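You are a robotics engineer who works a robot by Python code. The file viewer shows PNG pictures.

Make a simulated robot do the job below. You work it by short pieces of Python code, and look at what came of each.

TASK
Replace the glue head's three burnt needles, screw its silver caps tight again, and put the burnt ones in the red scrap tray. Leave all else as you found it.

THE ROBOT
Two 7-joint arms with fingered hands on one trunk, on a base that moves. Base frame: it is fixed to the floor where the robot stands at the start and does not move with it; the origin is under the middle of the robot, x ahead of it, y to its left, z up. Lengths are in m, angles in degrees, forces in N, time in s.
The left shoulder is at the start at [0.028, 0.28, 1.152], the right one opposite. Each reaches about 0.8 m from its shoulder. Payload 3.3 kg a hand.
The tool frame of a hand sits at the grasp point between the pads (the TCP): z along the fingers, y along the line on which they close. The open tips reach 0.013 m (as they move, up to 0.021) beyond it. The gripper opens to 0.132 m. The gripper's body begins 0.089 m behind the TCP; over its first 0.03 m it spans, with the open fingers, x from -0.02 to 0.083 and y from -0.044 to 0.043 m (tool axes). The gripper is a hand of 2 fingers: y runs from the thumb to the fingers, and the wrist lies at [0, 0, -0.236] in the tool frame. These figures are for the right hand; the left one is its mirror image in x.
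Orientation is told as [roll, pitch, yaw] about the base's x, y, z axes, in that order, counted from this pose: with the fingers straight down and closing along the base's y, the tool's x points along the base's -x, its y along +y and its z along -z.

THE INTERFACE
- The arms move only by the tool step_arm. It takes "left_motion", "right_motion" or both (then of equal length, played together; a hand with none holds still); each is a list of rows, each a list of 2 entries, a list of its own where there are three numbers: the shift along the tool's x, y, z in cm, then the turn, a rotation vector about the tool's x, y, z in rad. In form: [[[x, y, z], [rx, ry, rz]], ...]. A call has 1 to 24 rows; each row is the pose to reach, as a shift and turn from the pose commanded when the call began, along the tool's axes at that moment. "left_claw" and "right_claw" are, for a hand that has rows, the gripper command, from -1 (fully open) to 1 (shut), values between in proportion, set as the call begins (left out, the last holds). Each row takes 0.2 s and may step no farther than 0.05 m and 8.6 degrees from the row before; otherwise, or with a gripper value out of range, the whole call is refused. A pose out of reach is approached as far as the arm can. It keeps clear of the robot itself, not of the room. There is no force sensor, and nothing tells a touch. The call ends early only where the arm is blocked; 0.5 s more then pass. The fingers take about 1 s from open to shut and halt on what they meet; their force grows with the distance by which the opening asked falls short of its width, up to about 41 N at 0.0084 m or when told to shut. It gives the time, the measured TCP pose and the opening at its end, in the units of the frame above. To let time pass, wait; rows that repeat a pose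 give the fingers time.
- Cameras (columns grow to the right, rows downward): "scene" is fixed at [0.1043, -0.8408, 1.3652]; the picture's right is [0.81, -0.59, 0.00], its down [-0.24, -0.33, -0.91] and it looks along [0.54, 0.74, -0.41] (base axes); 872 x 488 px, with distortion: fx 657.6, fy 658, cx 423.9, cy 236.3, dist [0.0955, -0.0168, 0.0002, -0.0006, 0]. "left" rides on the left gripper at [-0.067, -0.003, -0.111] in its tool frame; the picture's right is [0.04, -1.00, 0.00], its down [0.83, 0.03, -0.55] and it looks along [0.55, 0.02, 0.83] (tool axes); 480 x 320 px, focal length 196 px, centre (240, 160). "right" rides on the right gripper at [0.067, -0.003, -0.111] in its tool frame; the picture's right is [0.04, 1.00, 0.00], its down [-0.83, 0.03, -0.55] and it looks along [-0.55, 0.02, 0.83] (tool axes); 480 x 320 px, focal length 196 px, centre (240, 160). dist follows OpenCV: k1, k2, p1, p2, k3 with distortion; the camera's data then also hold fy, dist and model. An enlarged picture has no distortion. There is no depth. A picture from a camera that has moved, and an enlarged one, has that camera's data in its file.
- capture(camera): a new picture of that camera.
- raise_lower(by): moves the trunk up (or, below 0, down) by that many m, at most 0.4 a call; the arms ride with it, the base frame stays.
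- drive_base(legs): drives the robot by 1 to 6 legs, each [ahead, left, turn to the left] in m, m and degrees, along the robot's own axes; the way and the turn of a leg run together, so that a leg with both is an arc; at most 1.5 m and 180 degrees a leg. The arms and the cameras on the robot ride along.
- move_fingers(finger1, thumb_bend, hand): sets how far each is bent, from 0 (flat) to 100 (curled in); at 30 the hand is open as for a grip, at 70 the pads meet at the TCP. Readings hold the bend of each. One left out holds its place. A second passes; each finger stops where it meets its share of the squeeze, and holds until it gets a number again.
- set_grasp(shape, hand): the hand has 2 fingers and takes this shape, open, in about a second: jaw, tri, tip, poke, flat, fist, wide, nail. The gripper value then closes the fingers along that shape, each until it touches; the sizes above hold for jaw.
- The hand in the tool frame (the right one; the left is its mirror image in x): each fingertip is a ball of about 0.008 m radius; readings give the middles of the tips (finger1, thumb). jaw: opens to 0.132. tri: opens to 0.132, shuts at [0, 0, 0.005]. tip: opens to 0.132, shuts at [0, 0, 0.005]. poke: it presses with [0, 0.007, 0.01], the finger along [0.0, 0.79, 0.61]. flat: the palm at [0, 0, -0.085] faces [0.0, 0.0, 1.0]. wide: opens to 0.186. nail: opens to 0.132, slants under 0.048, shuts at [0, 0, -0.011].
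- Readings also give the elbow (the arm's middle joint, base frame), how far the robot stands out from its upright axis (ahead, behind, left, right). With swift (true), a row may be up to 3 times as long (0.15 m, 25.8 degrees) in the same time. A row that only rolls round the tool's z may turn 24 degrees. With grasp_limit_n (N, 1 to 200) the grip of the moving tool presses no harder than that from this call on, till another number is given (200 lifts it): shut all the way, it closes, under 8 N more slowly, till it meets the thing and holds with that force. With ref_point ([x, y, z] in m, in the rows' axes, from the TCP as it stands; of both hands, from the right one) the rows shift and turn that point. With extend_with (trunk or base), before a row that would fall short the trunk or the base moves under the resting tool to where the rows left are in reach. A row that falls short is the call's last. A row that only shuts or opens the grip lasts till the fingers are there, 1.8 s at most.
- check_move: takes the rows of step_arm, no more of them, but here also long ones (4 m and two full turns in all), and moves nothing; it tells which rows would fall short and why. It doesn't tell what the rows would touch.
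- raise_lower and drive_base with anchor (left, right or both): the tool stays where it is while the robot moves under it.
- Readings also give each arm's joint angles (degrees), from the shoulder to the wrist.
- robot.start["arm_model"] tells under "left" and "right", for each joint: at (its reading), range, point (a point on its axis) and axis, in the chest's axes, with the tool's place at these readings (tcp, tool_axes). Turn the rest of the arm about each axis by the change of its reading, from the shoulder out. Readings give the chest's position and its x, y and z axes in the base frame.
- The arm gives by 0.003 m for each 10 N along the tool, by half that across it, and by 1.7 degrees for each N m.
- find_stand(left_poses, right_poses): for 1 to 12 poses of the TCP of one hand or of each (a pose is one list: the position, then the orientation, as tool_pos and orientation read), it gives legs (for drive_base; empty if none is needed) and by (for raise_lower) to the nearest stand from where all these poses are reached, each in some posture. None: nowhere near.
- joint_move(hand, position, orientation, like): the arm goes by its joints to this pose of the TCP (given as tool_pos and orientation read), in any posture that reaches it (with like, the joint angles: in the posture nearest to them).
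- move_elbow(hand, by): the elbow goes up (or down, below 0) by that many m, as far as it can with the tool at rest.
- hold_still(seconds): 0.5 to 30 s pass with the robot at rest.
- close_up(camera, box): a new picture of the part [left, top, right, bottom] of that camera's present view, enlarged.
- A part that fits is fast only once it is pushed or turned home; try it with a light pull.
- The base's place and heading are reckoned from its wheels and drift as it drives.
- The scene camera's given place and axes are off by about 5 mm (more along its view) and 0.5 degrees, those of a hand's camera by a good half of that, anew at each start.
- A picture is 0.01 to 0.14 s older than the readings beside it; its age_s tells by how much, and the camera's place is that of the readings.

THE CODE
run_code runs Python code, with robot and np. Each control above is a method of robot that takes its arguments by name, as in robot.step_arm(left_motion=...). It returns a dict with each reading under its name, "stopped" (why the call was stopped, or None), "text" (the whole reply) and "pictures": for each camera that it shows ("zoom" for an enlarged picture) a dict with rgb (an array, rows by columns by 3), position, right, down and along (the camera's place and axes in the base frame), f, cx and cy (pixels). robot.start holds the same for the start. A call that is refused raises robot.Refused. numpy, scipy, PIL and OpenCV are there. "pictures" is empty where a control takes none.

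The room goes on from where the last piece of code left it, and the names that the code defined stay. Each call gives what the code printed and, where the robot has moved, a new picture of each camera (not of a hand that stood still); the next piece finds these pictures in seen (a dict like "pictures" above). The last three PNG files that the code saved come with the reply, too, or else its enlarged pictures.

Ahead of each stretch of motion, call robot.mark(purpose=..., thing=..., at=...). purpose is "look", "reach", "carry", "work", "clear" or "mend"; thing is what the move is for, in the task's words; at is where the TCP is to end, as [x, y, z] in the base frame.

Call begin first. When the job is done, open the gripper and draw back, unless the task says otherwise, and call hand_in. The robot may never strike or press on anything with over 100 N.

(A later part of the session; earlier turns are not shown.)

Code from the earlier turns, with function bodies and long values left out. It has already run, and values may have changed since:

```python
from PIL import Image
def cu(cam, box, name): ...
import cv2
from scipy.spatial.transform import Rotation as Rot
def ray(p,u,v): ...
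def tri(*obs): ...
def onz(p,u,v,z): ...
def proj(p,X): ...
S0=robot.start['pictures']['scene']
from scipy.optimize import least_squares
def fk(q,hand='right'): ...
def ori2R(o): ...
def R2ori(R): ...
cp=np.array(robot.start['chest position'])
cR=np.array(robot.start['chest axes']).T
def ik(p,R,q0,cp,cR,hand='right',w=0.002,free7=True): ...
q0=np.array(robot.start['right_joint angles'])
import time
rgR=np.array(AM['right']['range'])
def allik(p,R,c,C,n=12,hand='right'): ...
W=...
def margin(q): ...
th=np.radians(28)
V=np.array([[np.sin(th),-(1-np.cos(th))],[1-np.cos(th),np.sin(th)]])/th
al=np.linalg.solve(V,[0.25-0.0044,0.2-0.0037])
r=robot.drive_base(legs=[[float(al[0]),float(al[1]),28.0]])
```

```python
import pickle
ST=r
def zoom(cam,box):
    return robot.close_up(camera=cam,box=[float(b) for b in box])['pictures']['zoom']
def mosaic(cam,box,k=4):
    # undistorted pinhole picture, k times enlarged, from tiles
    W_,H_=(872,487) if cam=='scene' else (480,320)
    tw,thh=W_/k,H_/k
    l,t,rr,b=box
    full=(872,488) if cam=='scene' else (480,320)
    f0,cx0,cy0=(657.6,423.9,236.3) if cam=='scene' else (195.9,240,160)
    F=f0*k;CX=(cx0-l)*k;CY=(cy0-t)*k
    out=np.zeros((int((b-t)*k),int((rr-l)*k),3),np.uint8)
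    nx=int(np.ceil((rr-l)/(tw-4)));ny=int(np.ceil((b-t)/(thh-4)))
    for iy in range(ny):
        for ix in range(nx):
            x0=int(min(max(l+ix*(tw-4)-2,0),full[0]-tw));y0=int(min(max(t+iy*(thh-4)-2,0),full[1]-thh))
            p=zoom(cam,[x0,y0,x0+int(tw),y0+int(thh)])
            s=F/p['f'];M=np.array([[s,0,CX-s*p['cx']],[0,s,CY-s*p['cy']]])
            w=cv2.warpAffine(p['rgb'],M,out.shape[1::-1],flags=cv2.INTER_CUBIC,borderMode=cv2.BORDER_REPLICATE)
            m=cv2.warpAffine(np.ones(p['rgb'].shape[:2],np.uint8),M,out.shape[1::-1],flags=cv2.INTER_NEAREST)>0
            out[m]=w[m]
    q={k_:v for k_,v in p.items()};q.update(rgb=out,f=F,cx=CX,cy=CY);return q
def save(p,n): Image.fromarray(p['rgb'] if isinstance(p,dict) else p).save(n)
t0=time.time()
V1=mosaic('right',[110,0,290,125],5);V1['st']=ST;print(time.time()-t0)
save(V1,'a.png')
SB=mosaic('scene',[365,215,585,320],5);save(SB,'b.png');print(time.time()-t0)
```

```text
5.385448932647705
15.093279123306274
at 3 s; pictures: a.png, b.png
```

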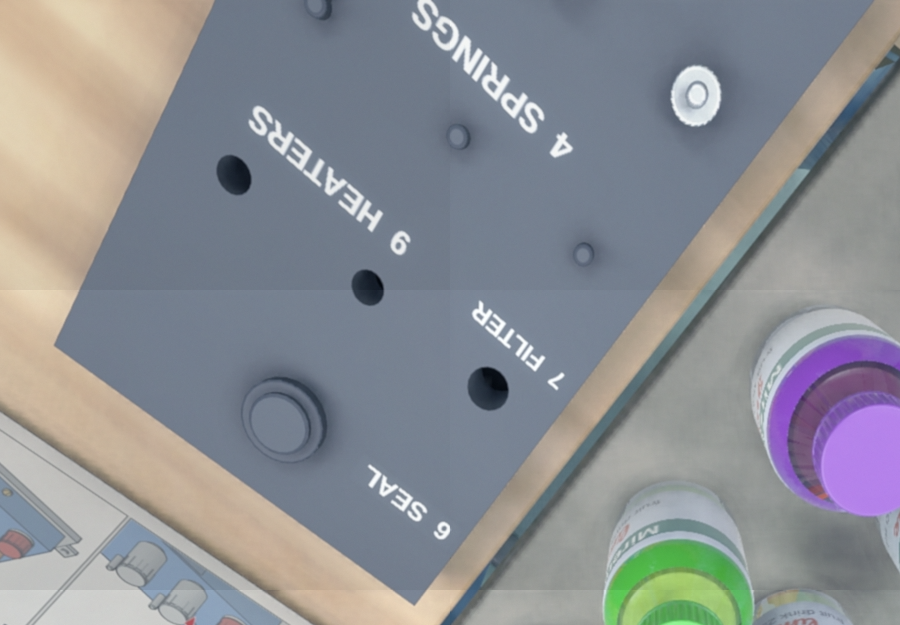

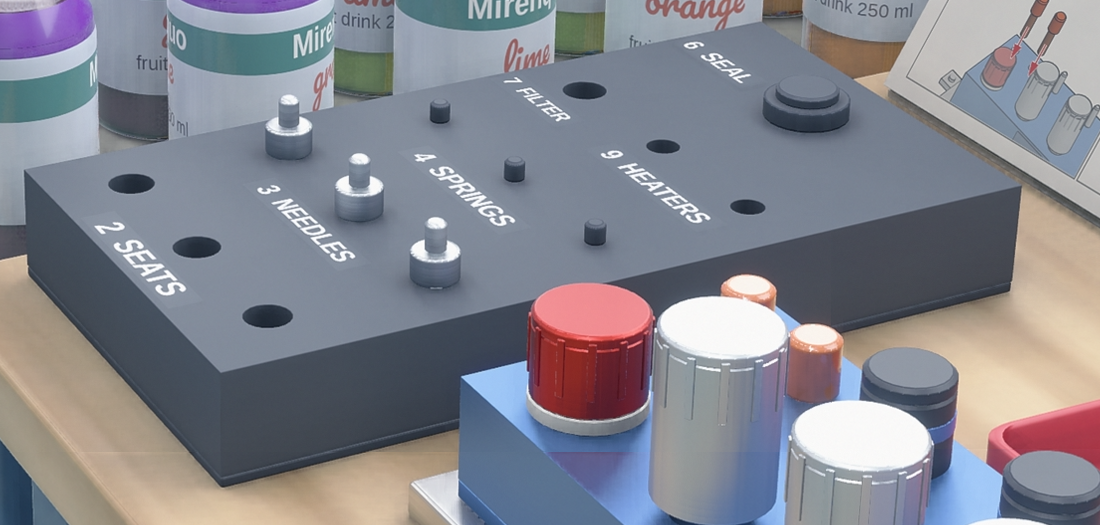

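```python
class G: pass
g=G()
g.P=np.array(ST['right_tool_pos'],float); g.R=ori2R(ST['right_orientation']); g.yaw=28.0; g.log=[]; g.st=ST
def YR(yaw,tilt=(0,0)): return Rot.from_euler('xy',tilt,degrees=True).as_matrix()@ori2R([0,0,yaw])
def rows_for(poses_):
    rows=[];prev=np.zeros(3)
    for P,R in poses_:
        d=g.R.T@(np.array(P)-g.P)*100
        rv=Rot.from_matrix(g.R.T@R).as_rotvec();n=np.linalg.norm(rv)
        if n>1e-6:
            alt=rv*(1-2*np.pi/n)
            if np.linalg.norm(alt-prev)<np.linalg.norm(rv-prev): rv=alt
        prev=rv
        rows.append([[float(x) for x in d],[float(x) for x in rv]])
    return rows
def path(wps,vmax=0.04,wmax=8.3,ease=True,rnd=0.02,end=0.35):
    # wps: list of (xyz, yaw[, vmax]); rounded corners, eased ends
    pts=[np.r_[g.P,g.yaw]];vs=[]
    for w in wps:
        pts.append(np.r_[w[0],w[1]]);vs.append(w[2] if len(w)>2 else vmax)
    T=[0]
    for a,b,v in zip(pts[:-1],pts[1:],vs): T.append(T[-1]+max(np.linalg.norm(b[:3]-a[:3])/v,abs(b[3]-a[3])/wmax,1e-3))
    T=np.array(T);pts=np.array(pts);L=T[-1]
    if ease and L>1.5:
        n=int(np.ceil(L-0.6-end))+2;st=np.ones(n);st[0]=0.6;st[-1]=end;st*=L/st.sum()
    else:
        n=max(1,int(np.ceil(L)));st=np.ones(n)*L/n
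    s=np.cumsum(st);s[-1]=L
    Q=np.array([[np.interp(x,T,pts[:,k]) for k in range(4)] for x in s])
    return Q
def play(Q,claw=None,limit=None,check=False,quiet=False,**kw):
    r=None
    for i in range(0,len(Q),24):
        q=Q[i:i+24];ps=[(x[:3],YR(x[3],getattr(g,'tilt',(0,0)))) for x in q]
        rows=rows_for(ps)
        if check: return robot.check_move(right_motion=rows)
        a=dict(right_motion=rows,**kw)
        if claw is not None and i==0: a['right_claw']=float(claw)
        if limit is not None and i==0: a['grasp_limit_n']=limit
        r=robot.step_arm(**a)
        g.P=np.array(ps[-1][0]);g.R=ps[-1][1];g.yaw=float(q[-1][3]);g.st=r
        g.log.append((g.P.copy(),g.yaw,r['right_tool_pos'],r['right_orientation']))
        if r['stopped']: print('STOPPED',r['stopped'],r['text']);g.stopped=True;break
    if not quiet: show(r)
    return r
def show(r):
    e=np.array(r['right_tool_pos'])-g.P
    er=np.degrees(Rot.from_matrix(ori2R(r['right_orientation'])@g.R.T).as_rotvec())
    print('t',r['t'],'cmd',g.P,round(g.yaw,1),'err mm',np.round(e*1000,1),'deg',np.round(er,1),'w',r['right_width'],'q',r['right_joint angles'])
def go(wps,claw=None,limit=None,check=False,quiet=False,**kw):
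    return play(path(wps,**kw),claw,limit,check,quiet)
def claw_for(w): return float(np.clip(1-2*w/0.132,-1,1))
Q=path([([0.715,-0.10,1.11],-35),([0.627,-0.408,1.02],-99)]);print(len(Q))
print(play(Q,check=True)['text'])
```

```text
17
every row is in reach
right fingertips at the last pose, as now bent (base frame): [[0.697, -0.419, 1.017], [0.551, -0.396, 1.016]]
at 3 s; pictures: scene
```

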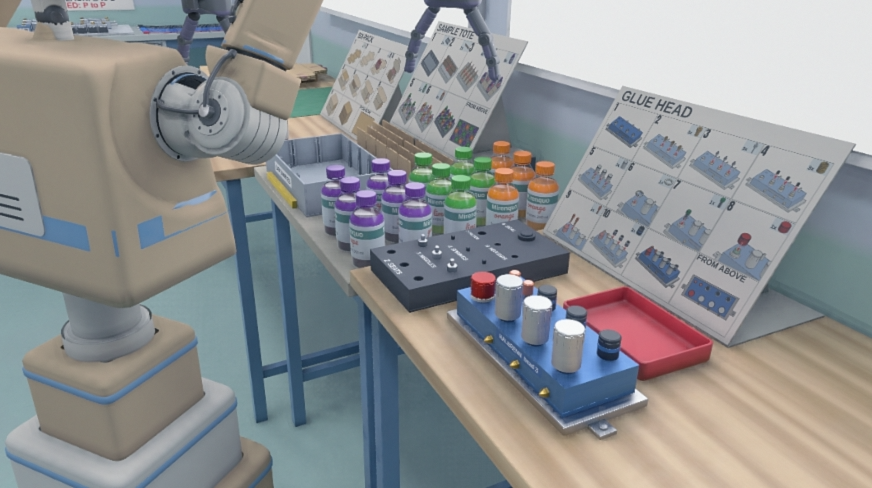

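```python
robot.mark(purpose='reach',thing='silver cap',at=[0.626,-0.41,0.948])
r=go([([0.715,-0.11,1.10],-30)],end=0.6)
```

```text
t 5.1 cmd [ 0.715 -0.11   1.1  ] -30.0 err mm [-2.7 -0.8 -0.6] deg [ 0.1 -0.   0.1] w 0.1318 q [152.8, -6.2, 102.5, 105.6, 64.1, 55.8, 131.7]
at 5 s; pictures: scene, right
```

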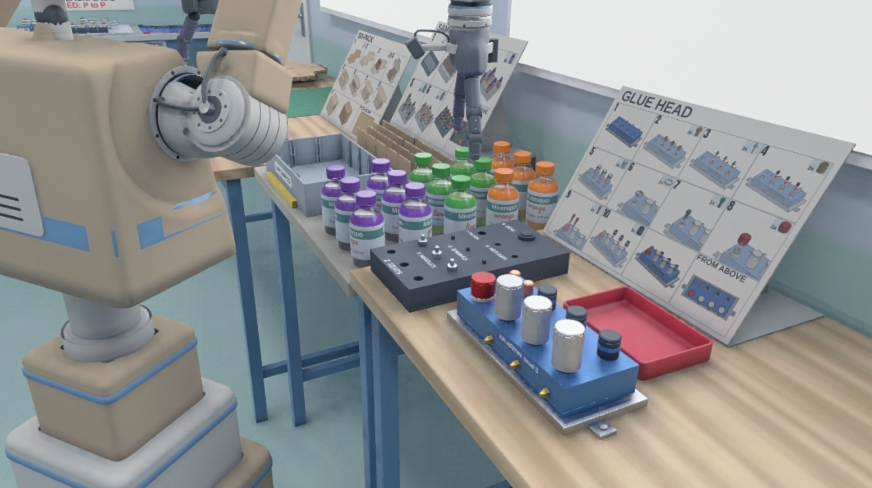

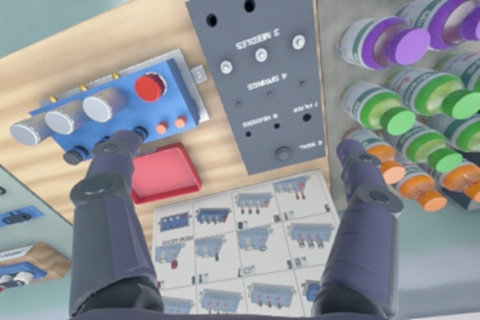

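```python
V2=mosaic('right',[180,0,340,180],5);V2['st']=g.st;save(V2,'a.png')
V2h=mosaic('right',[0,45,215,175],5);V2h['st']=g.st;save(V2h,'b.png')
SH=mosaic('scene',[445,262,655,440],5);save(SH,'c.png')
```

```text
at 5 s; pictures: a.png, b.png, c.png
```

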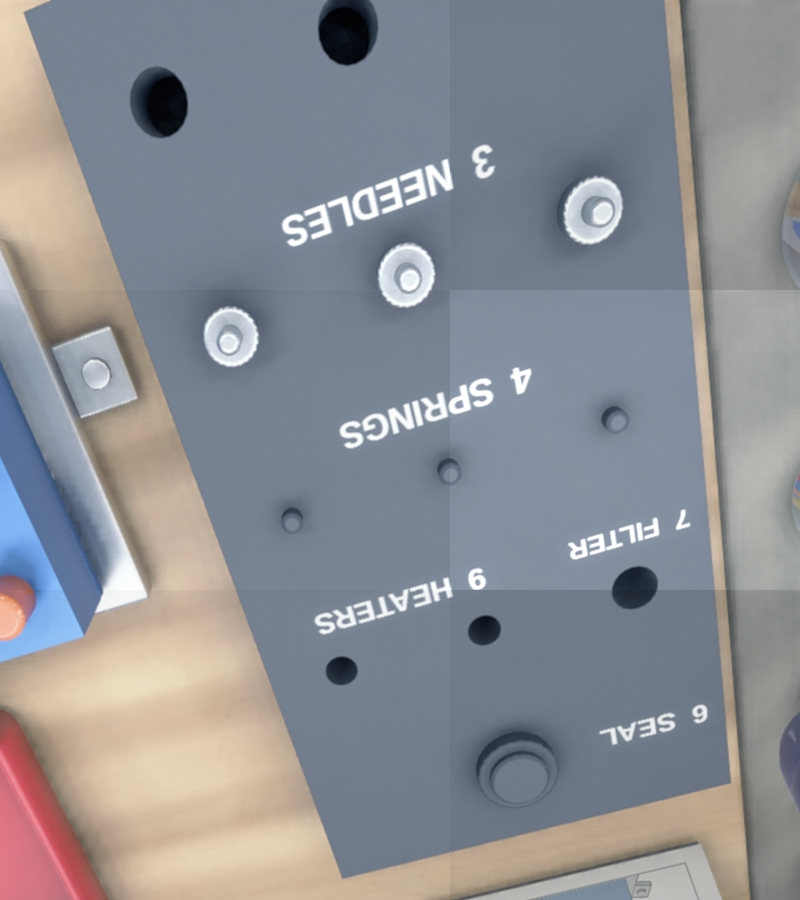

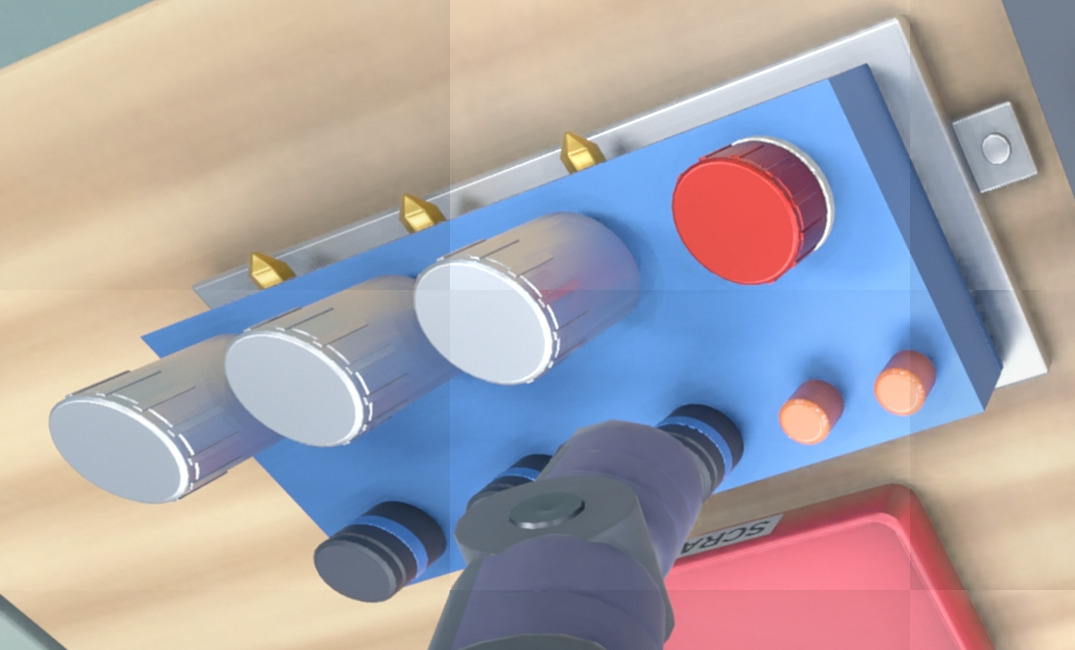

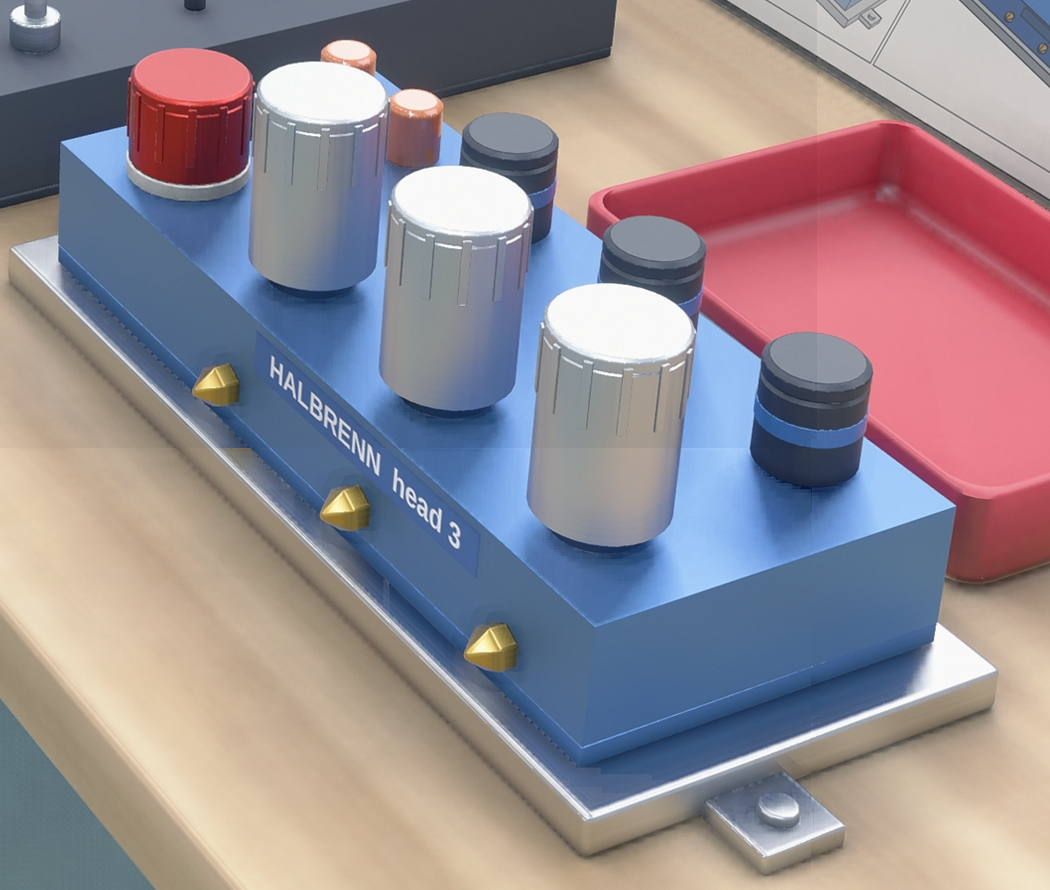

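```python
g.P=g.P+np.array([-0.0027,-0.0008,-0.0006])
r=go([([0.626,-0.41,1.0],-99)],claw=claw_for(0.058))
V3=mosaic('right',[130,0,350,230],4);V3['st']=g.st;save(V3,'a.png')
S3b=mosaic('scene',[490,190,650,380],4);save(S3b,'b.png')
print(r['right_fingertips'],r['right_bend'])
```

```text
t 7.6 cmd [ 0.626 -0.41   1.   ] -99.0 err mm [ 0.5 -0.5  0.2] deg [ 0.2 -0.  -0.1] w 0.0585 q [164.9, 38.4, 80.3, 85.5, 40.1, 51.9, 152.2]
[[0.0001, 0.037, 0.0055], [0.0002, -0.0379, 0.0042]] [53.0, 52.0]
at 8 s; pictures: scene, right, a.png, b.png
```

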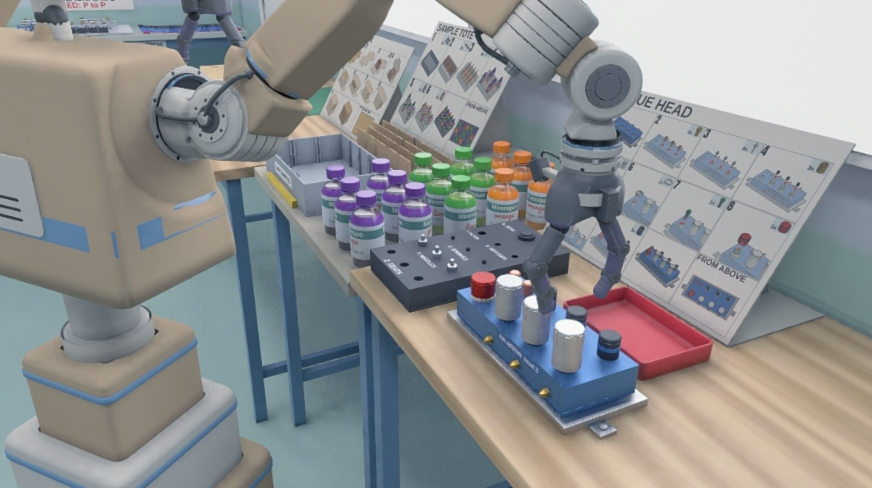

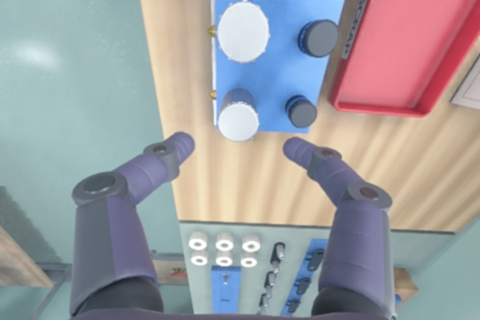

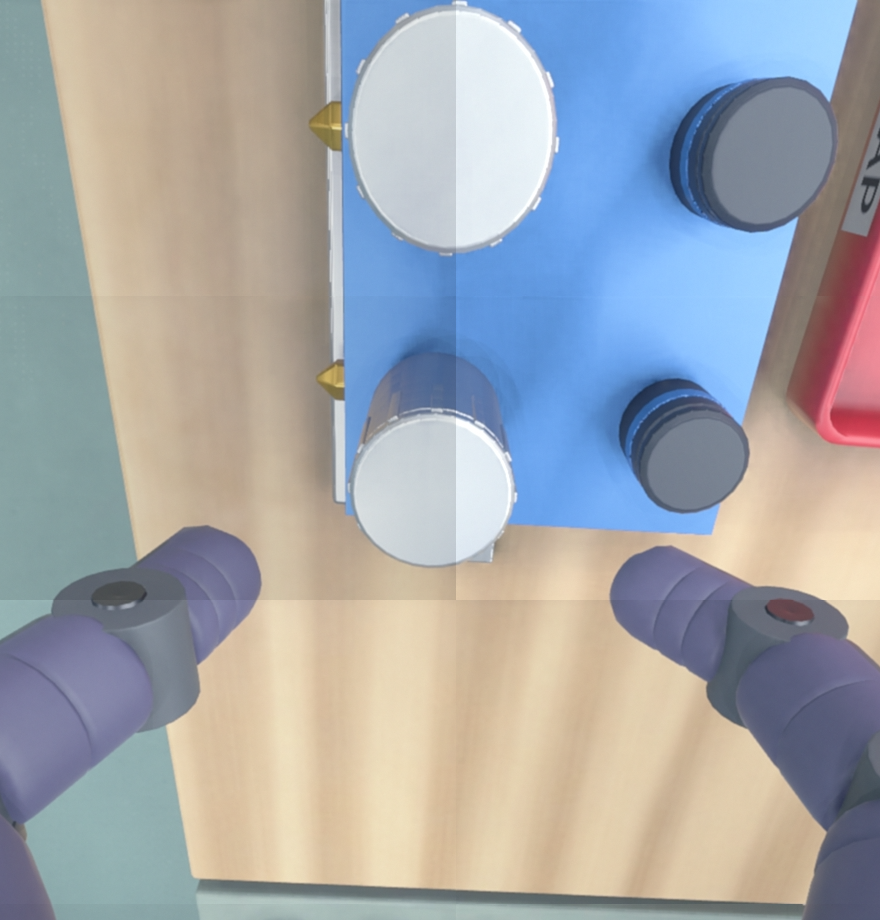

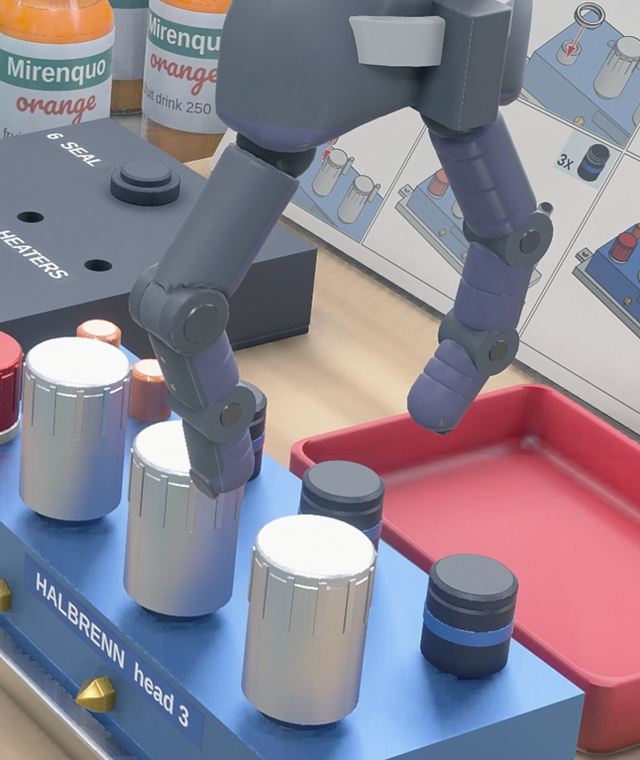

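```python
def camR(p):
    M=np.array([p['right'],p['down'],p['along']]).T
    u,_,vt=np.linalg.svd(M);return u@vt
def adj(p,c,n=None):
    R=camR(p);P=np.array(p['position'])+R@c[:3];R=R@Rot.from_rotvec(c[3:6]).as_matrix()
    if n is not None:
        T=np.array(p['st']['right_tool_pos']);dR=Rot.from_rotvec(n[3:6]).as_matrix()
        P=T+dR@(P-T)+n[:3];R=dR@R
    q=dict(p);q.update(position=P,right=R[:,0],down=R[:,1],along=R[:,2]);return q
def projN(p,X):
    d=np.atleast_2d(X)-p['position'];a=d@p['along']
    return np.c_[p['cx']+p['f']*(d@p['right'])/a,p['cy']+p['f']*(d@p['down'])/a]
AN=np.linspace(0,2*np.pi,48,endpoint=False);CIR=np.c_[np.cos(AN),np.sin(AN),0*AN]
def projc(p,X,rad):
    if rad==0: return projN(p,X)[0]
    # centre of the projected ellipse
    R=np.array([p['right'],p['down'],p['along']]);K=np.array([[p['f'],0,p['cx']],[0,p['f'],p['cy']],[0,0,1]])
    H=K@np.c_[R[:,0],R[:,1],R@(X-p['position'])]
    c=H@np.diag([rad**2,rad**2,-1])@H[2];return c[:2]/c[2]
RAD=dict(h1=.005,h2=.005,fil=.0065,s1=.007,s2=.007,s3=.007,seal=.01,red=.0165,k1=.011,k2=.011,k3=.011,A=.016,B=.016,C=.016)
OBS={
'V1':(V1,dict(h1=(234,175),h2=(368,287),fil=(488,388),p2=(458,137),p3=(584,255),n3=(697,95),seal=(280,423),bBR=(54,346),bBL=(415,605))),
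'V2':(V2,dict(s1=(159,102),h1=(341,670),h2=(484,630),fil=(635,587),p1=(292,523),p2=(450,473),p3=(617,421),n1=(228,342),n2=(408,279),n3=(602,213),seal=(519,779),bFR=(24,12),bBR=(343,878),bBL=(731,783))),
'V2h':(V2h,dict(hFL=(828,78),hBL=(984,411),hFR=(141,336),red=(733,220),e1=(804,419),e2=(899,390),zC=(568,131),zB=(405,195),zA=(252,253),k1=(355,568),A=(115,451),B=(291,389),C=(480,322))),
'V3':(V3,dict(hFR=(345,514),hBR=(712,534),zB=(309,126),zA=(316,379),k1=(697,465),k2=(772,155),A=(432,493),B=(452,128))),
'SB':(SB,dict(s1=(267,316),h1=(747,207),h2=(663,146),fil=(584,90),p1=(595,225),p2=(514,162),p3=(439,105),n1=(436,222),n2=(359,157),n3=(289,99),seal=(807,86),bFR=(220,373),bBR=(1021,185))),
'SH':(SH,dict(hFL=(61,143),hFR=(596,624),hBR=(955,507),zC=(191,390),zB=(319,513),zA=(464,653),red=(191,74),e1=(415,100),e2=(348,51),k1=(817,357),k2=(654,239),A=(620,317),B=(462,197),C=(322,89))),
}
def tipsW(st):
    R=ori2R(st['right_orientation']);return [np.array(st['right_tool_pos'])+R@np.array(t) for t in st['right_fingertips']]
S3b['st']=V3['st']
TIPS=[(V3,'V3',0,(653,591)),(V3,'V3',1,(218,572))]
PLANES=[['h1','h2','fil','s1','bFR','bBR','bBL'],['hFL','hFR','hBR','hBL'],['A','B','C'],['p1','p2','p3'],['n1','n2','n3'],['k1','k2']]
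def BA(verbose=True):
    names=sorted({k for p,o in OBS.values() for k in o})
    ts=sorted({p['st']['t'] for k,(p,o) in OBS.items() if k[0]=='V'})
    X0=[]
    for n in names:
        ob=[(p,*o[n]) for p,o in OBS.values() if n in o]
        X0.append(tri(*ob)[0] if len(ob)>1 else onz(*ob[0],0.9))
    def unpack(x): return x[:6],x[6:12],x[12:12+6*len(ts)].reshape(-1,6),dict(zip(names,x[12+6*len(ts):].reshape(-1,3)))
    def f(x,lab=False):
        ch,cs,ns,X=unpack(x);res=[];L=[]
        for k,(p,o) in OBS.items():
            q=adj(p,ch,ns[ts.index(p['st']['t'])]) if k[0]=='V' else adj(p,cs)
            for n,uv in o.items(): res+=list((projc(q,X[n],RAD.get(n,0))-uv)/1.3);L+=[(k,n)]*2
        for p,k,i,uv in TIPS:
            q=adj(p,ch) if k[0]=='V' else adj(p,cs)
            res+=list((projN(q,tipsW(p['st'])[i])[0]-uv)/4);L+=[(k,'tip%d'%i)]*2
        if lab: return res,L
        for pl in PLANES:
            z=np.array([X[n][2] for n in pl if n in X]);res+=list((z-z.mean())/0.0003)
        res+=list(ch/[.003,.003,.003,.005,.005,.005])+list(cs/[.008,.008,.01,.012,.012,.012])+list((ns/[.0004,.0004,.0004,.0015,.0015,.0015]).ravel())
        return np.array(res)
    x0=np.r_[np.zeros(12+6*len(ts)),np.ravel(X0)]
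    s=least_squares(f,x0,loss='soft_l1',f_scale=1.5,x_scale=0.001)
    ch,cs,ns,X=unpack(s.x);sd=np.sqrt(np.diag(np.linalg.inv(s.jac.T@s.jac)))
    if verbose:
        rs,L=f(s.x,True);print('rms',np.sqrt(np.mean(np.square(rs))),[(l,round(r_,1)) for l,r_ in zip(L,rs) if abs(r_)>1.8])
        print('hand',ch,sd[:6]);print('scene',cs,sd[6:12]);print(np.round(ns*1000,1))
        for n in names: print(n,X[n],end='; ')
    return ch,cs,X
CH,CS,X=BA()
```

```text
rms 0.5510763078322706 [(('V2h', 'k1'), np.float64(2.9)), (('SH', 'zB'), np.float64(2.2))]
hand [ 0.0006  0.0023  0.0002  0.0003 -0.0023 -0.0038] [0.0007 0.0006 0.0015 0.0023 0.0024 0.0023]
scene [ 0.0001 -0.0015  0.0112 -0.0045  0.0003 -0.0033] [0.0026 0.0024 0.003  0.002  0.0027 0.0021]
[[-0.1  0.2  0.2  0.7  0.3 -0.1]
 [ 0.3 -0.3 -0.1 -0.5 -0.2  0.1]
 [-0.1  0.  -0.   0.7  0.6  0.1]]
A [ 0.6247 -0.4099  0.9612]; B [ 0.6353 -0.3488  0.961 ]; C [ 0.6459 -0.2879  0.961 ]; bBL [ 0.9123 -0.0267  0.8918]; bBR [ 0.8854 -0.18    0.8918]; bFR [ 0.5968 -0.1297  0.8917]; e1 [ 0.7147 -0.2547  0.9214]; e2 [ 0.7204 -0.2214  0.9213]; fil [ 0.8183 -0.0365  0.8918]; h1 [ 0.8003 -0.139   0.8918]; h2 [ 0.8094 -0.0879  0.8918]; hBL [ 0.7434 -0.2087  0.9037]; hBR [ 0.7002 -0.4544  0.9035]; hFL [ 0.6389 -0.1904  0.9035]; hFR [ 0.5959 -0.4362  0.904 ]; k1 [ 0.6858 -0.4205  0.9329]; k2 [ 0.6964 -0.3595  0.9329]; n1 [ 0.6859 -0.1192  0.9112]; n2 [ 0.6947 -0.0679  0.9113]; n3 [ 0.7042 -0.0165  0.9111]; p1 [ 0.7432 -0.129   0.8976]; p2 [ 0.7522 -0.0776  0.8976]; p3 [ 0.7611 -0.0263  0.8975]; red [ 0.6568 -0.2248  0.935 ]; s1 [ 0.6287 -0.109   0.8918]; seal [ 0.8658 -0.0978  0.9032]; zA [ 0.5902 -0.4039  0.8787]; zB [ 0.601  -0.343   0.8786]; zC [ 0.6116 -0.2812  0.8782];
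at 8 s; pictures: none, as the robot has not moved
```

```python
def cal(p):
    return adj(p,CH if abs(p['position'][2]-1.3652)>1e-3 or abs(p['position'][1]+0.8408)>1e-3 else CS)
def toolpose(st): return np.array(st['right_tool_pos']),ori2R(st['right_orientation'])
def on_toolplane(p,u,v,x=0):
    T,R=toolpose(p['st']);o,d=ray(cal(p),u,v);o=R.T@(o-T);d=R.T@d
    return o+d*(x-o[0])/d[0]
for uv in [(653,591),(218,572),(775,665),(135,655),(611,595),(261,578)]: print(uv,on_toolplane(V3,*uv))
for uv in [(437,405),(222,470)]: print('S',uv,on_toolplane(S3b,*uv))
for uv in [(499,350),(231,415),(534,242),(204,322)]: print('S knuckle',uv,on_toolplane(S3b,*uv,x=-0.0115))
def rect(p,c,half,res=0.0001):
    q=cal(p);n=int(2*half/res);a=(np.arange(n)-n/2+0.5)*res
    # up = +x, left = +y
    Xg=np.stack(np.broadcast_arrays(c[0]-a[:,None],c[1]-a[None,:],c[2]),-1).reshape(-1,3)
    uv=projN(q,Xg).reshape(n,n,2).astype(np.float32)
    return cv2.remap(p['rgb'],uv[...,0],uv[...,1],cv2.INTER_CUBIC)
def draw(p,circles=(),points=(),crop=None,k=1):
    q=cal(p);im=p['rgb'].copy()
    if k!=1: im=cv2.resize(im,None,fx=k,fy=k,interpolation=cv2.INTER_CUBIC)
    f_=lambda uv:(uv+0.5)*k-0.5
    for c,rad,*col in circles:
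        for uv in f_(projN(q,np.array(c)+rad*CIR[::2])):
            cv2.circle(im,(int(uv[0]*16),int(uv[1]*16)),16,col[0] if col else (255,0,0),-1,cv2.LINE_AA,4)
    for c in points:
        uv=f_(projN(q,c)[0]);cv2.drawMarker(im,(int(round(uv[0])),int(round(uv[1]))),(0,255,0),cv2.MARKER_CROSS,9,1)
    if crop: im=im[crop[1]*k:crop[3]*k,crop[0]*k:crop[2]*k]
    return im
cs_=[(X[n],0.017) for n in 'ABC']+[(X[n]-[0,0,0.052],0.017,(0,160,0)) for n in 'ABC']
save(draw(V3,cs_,tipsW(V3['st'])),'a.png');save(draw(S3b,cs_,tipsW(V3['st'])),'b.png')
```

```text
(653, 591) [0.     0.0357 0.0041]
(218, 572) [ 0.     -0.037   0.0046]
(775, 665) [ 0.      0.049  -0.0165]
(135, 655) [ 0.     -0.0426 -0.0201]
(611, 595) [0.     0.0283 0.0022]
(261, 578) [ 0.     -0.0296  0.0032]
S (437, 405) [0.     0.0374 0.0042]
S (222, 470) [ 0.     -0.038   0.0058]
S knuckle (499, 350) [-0.0115  0.0468 -0.0169]
S knuckle (231, 415) [-0.0115 -0.0461 -0.0193]
S knuckle (534, 242) [-0.0115  0.0542 -0.049 ]
S knuckle (204, 322) [-0.0115 -0.0578 -0.0499]
at 8 s; pictures: a.png, b.png
```

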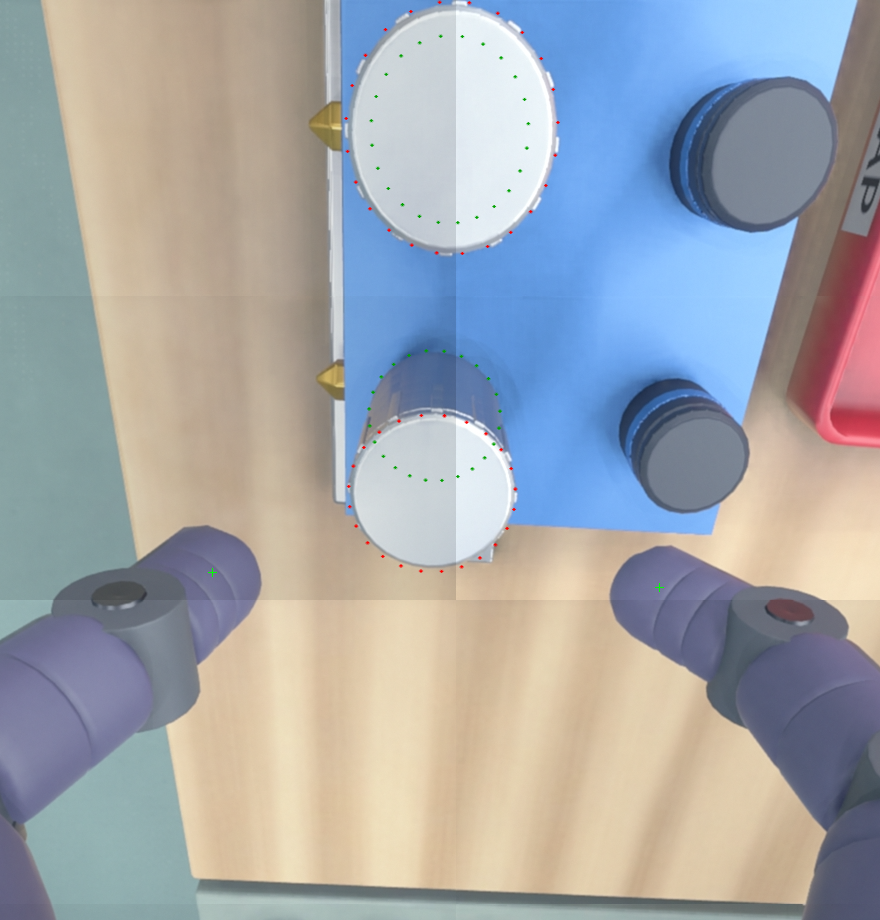

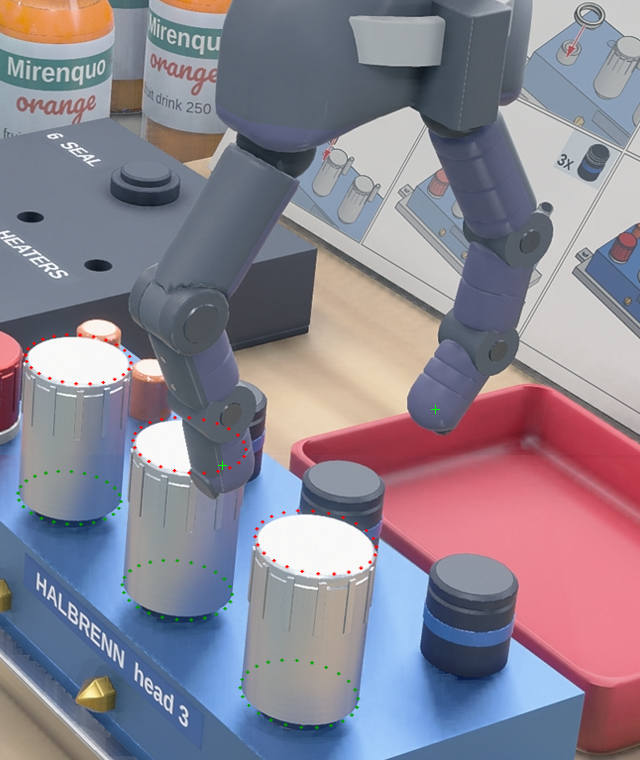

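```python
def grip(c,limit=None,n=1):
    return play(np.array([np.r_[g.P,g.yaw]]*n),claw=c,limit=limit)
A,B,C=[X[n].copy() for n in 'ABC']
go([([A[0],A[1],0.975],-108,0.02),([A[0],A[1],0.957],-112,0.012)],claw=claw_for(0.05))
r=grip(1.0)
print(r['right_fingertips'],r['right_bend'])
def look(hb=[170,70,310,200],sc=None,k=5,names=('a.png','b.png'),sw=130,sh=110):
    h=mosaic('right',hb,k);h['st']=g.st
    c=proj(S0,g.P-[0,0,0.02]) if sc is None else proj(S0,sc)
    s=mosaic('scene',[int(c[0]-sw/2),int(c[1]-sh/2),int(c[0]+sw/2),int(c[1]+sh/2)],6);s['st']=g.st
    if names: save(h,names[0]);save(s,names[1])
    return h,s
h,s=look();GA0=(h,s)
```

```text
t 9.5 cmd [ 0.6247 -0.4099  0.957 ] -112.0 err mm [-0.4  0.1  2.1] deg [ 0.2 -0.1  0. ] w 0.0489 q [163.4, 41.5, 83.6, 89.1, 34.4, 45.7, 160.9]
t 11.1 cmd [ 0.6247 -0.4099  0.957 ] -112.0 err mm [-0.7 -0.   0.9] deg [ 0.2 -0.1  0.2] w 0.0293 q [163.3, 41.6, 83.5, 89.3, 34.5, 45.5, 160.5]
[[0.0002, 0.0213, 0.0042], [-0.0001, -0.0205, 0.0041]] [62.0, 62.0]
at 11 s; pictures: scene, right, a.png, b.png
```

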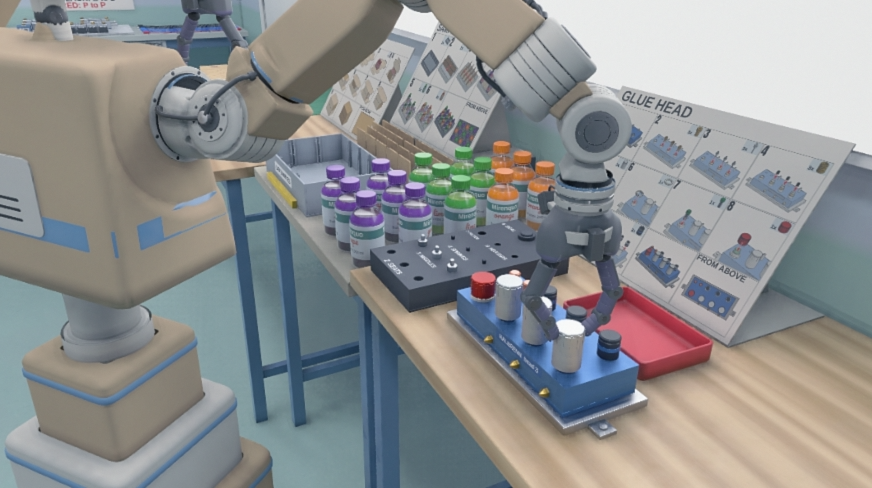

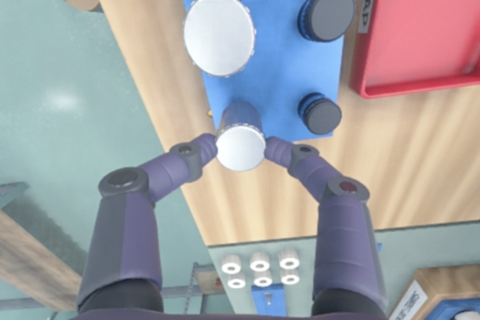

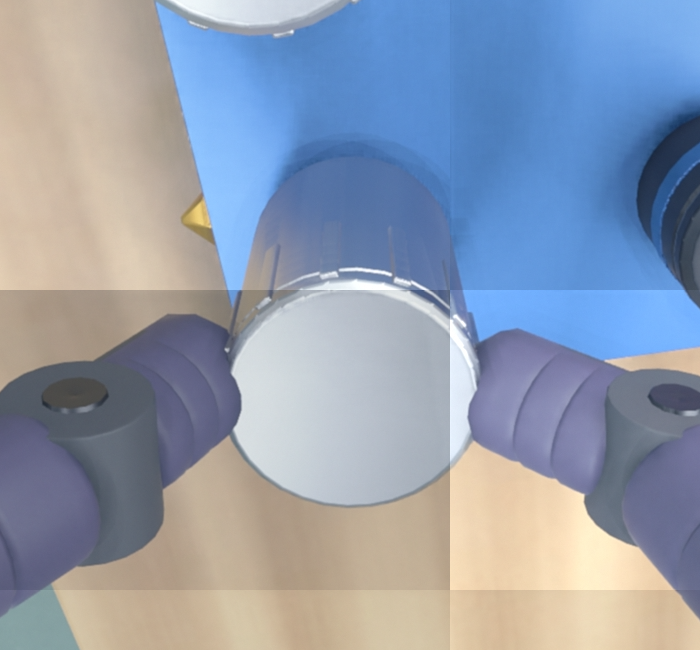

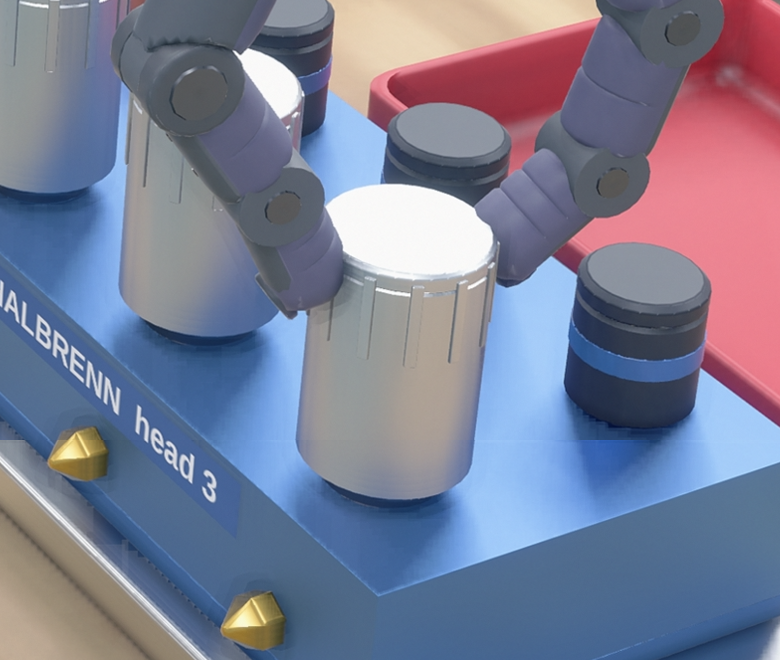

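```python
for uv in [(612,183),(283,210),(683,27),(200,94)]: 
    k=on_toolplane(s,*uv,x=-0.0115);print(uv,k,'clear',np.hypot(0.0455-abs(k[1]),g.st['right_tool_pos'][2]-k[2]-0.961)-0.0095)
for uv in [(75,395),(678,398)]: print(on_toolplane(h,*uv,x=0.0115))
save(draw(h,[(A,0.0155)],tipsW(g.st)),'a.png')
```

```text
(612, 183) [-0.0115  0.036  -0.0143] clear 0.005146896624098701
(283, 210) [-0.0115 -0.0314 -0.0184] clear 0.011295511737221755
(683, 27) [-0.0115  0.0464 -0.0465] clear 0.033913069366112186
(200, 94) [-0.0115 -0.05   -0.0456] clear 0.033267937566397045
[ 0.0115 -0.0292 -0.0208]
[ 0.0115  0.0362 -0.0164]
at 11 s; pictures: a.png
```

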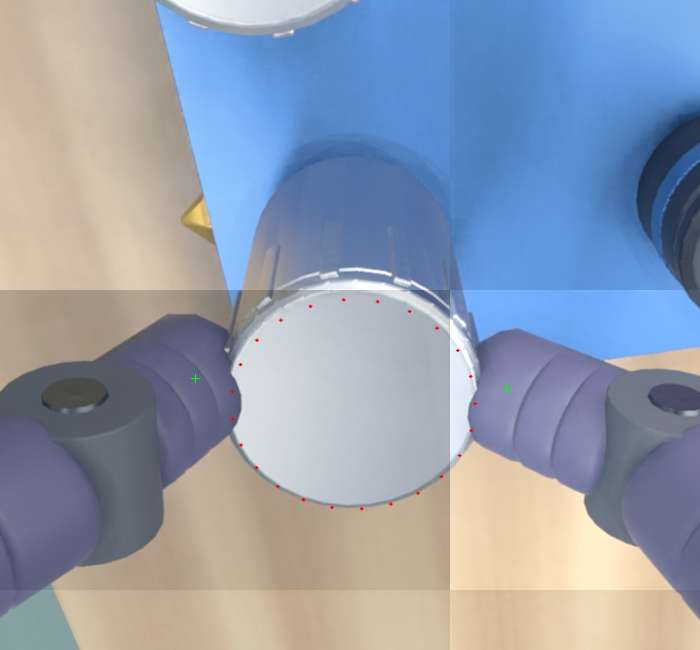

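```python
def turn(steps,pitch=0.003,**kw):
    a=np.cumsum(steps)
    Q=np.array([[g.P[0],g.P[1],g.P[2]+pitch*x/360,g.yaw+x] for x in a])
    return play(Q,**kw)
robot.mark(purpose='work',thing='silver cap',at=[float(A[0]),float(A[1]),0.96])
try:
    r=turn([8,14,20,23,23,23,23,23,23])
except robot.Refused as e:
    print('refused',e)
    r=turn([8,14,20,23,23,23,23,23,23],pitch=0)
h,s=look();GA1=(h,s)
```

```text
t 13.4 cmd [ 0.6247 -0.4099  0.9585] 68.0 err mm [0.7 0.2 0.3] deg [ 0.2 -0.1  0.3] w 0.0285 q [143.3, 47.2, 72.1, 81.9, 70.7, 34.7, -1.1]
at 13 s; pictures: scene, right, a.png, b.png
```

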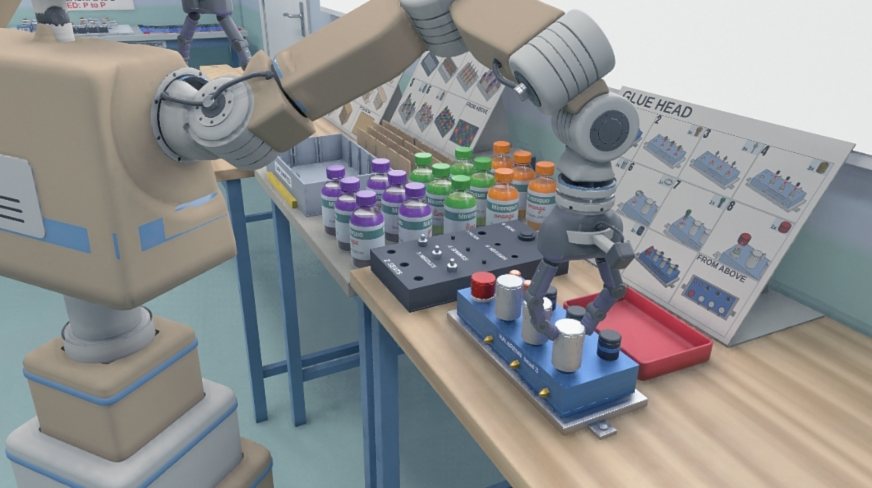

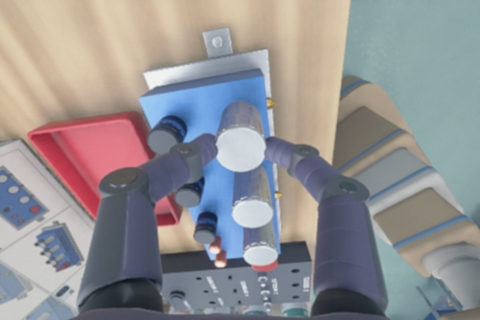

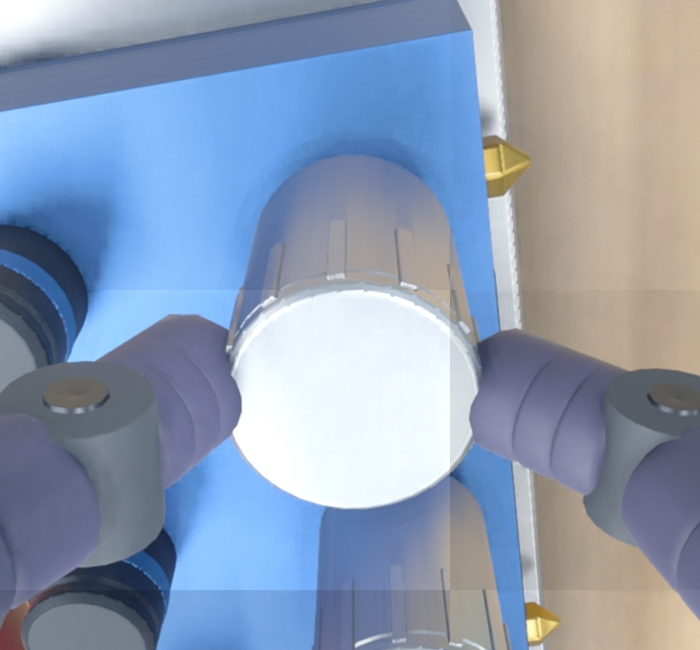

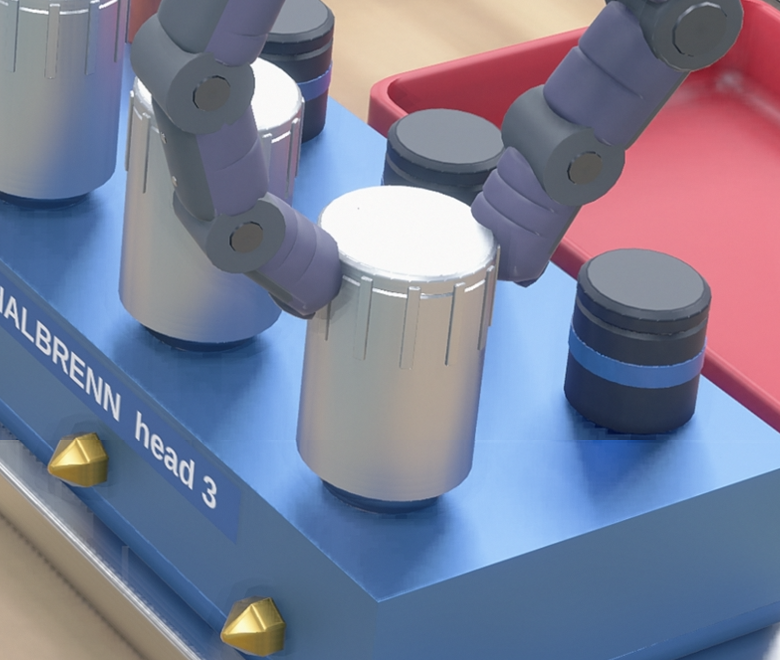

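```python
r=turn([20,23,23,23,23,23,20,10],pitch=0.003)
h,s=look(sc=[A[0],A[1],0.937]);GA2=(h,s)
```

```text
t 15.3 cmd [ 0.6247 -0.4099  0.9599] 233.0 err mm [-0.7 -0.1  0. ] deg [-0.   0.1  0.2] w 0.0285 q [140.6, 47.8, 71.3, 81.3, 73.8, 32.9, -164.7]
at 15 s; pictures: scene, right, a.png, b.png
```

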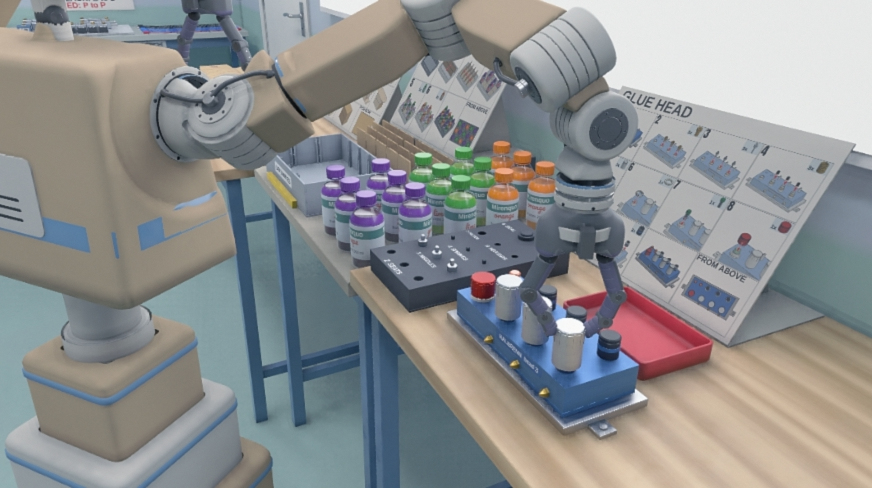

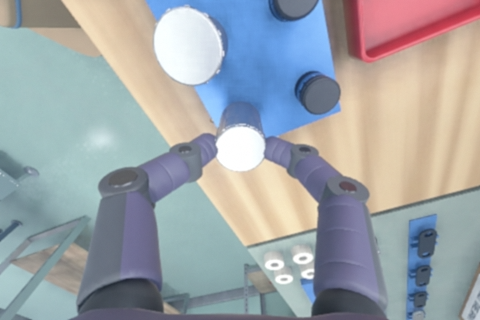

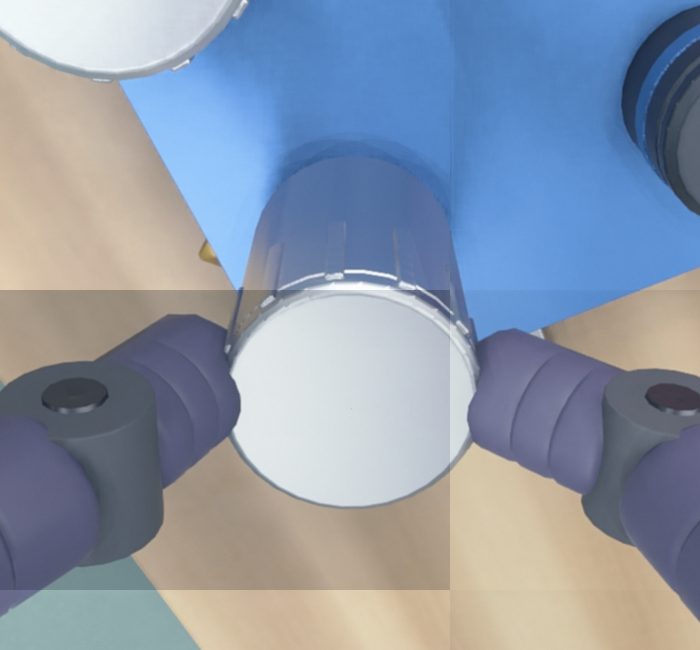

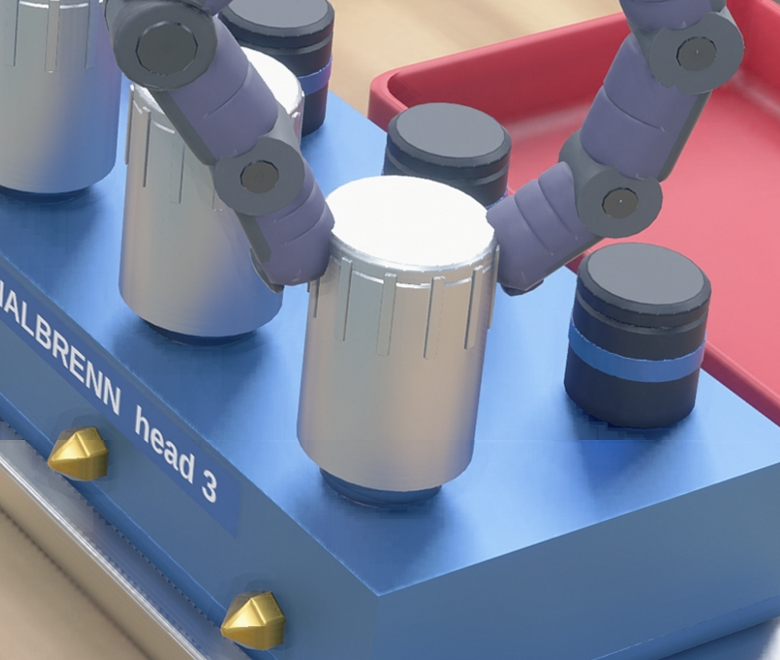

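```python
r=go([(g.P+[0,0,0.004],g.yaw,0.002)])
h,s=look(sc=[A[0],A[1],0.937])
```

```text
t 16.2 cmd [ 0.6247 -0.4099  0.9639] 233.0 err mm [-0.4  0.8 -2.9] deg [ 0.   0.4 -0. ] w 0.0284 q [140.7, 47.4, 70.9, 81.7, 74.1, 32.9, -164.5]
at 16 s; pictures: scene, a.png, b.png
```

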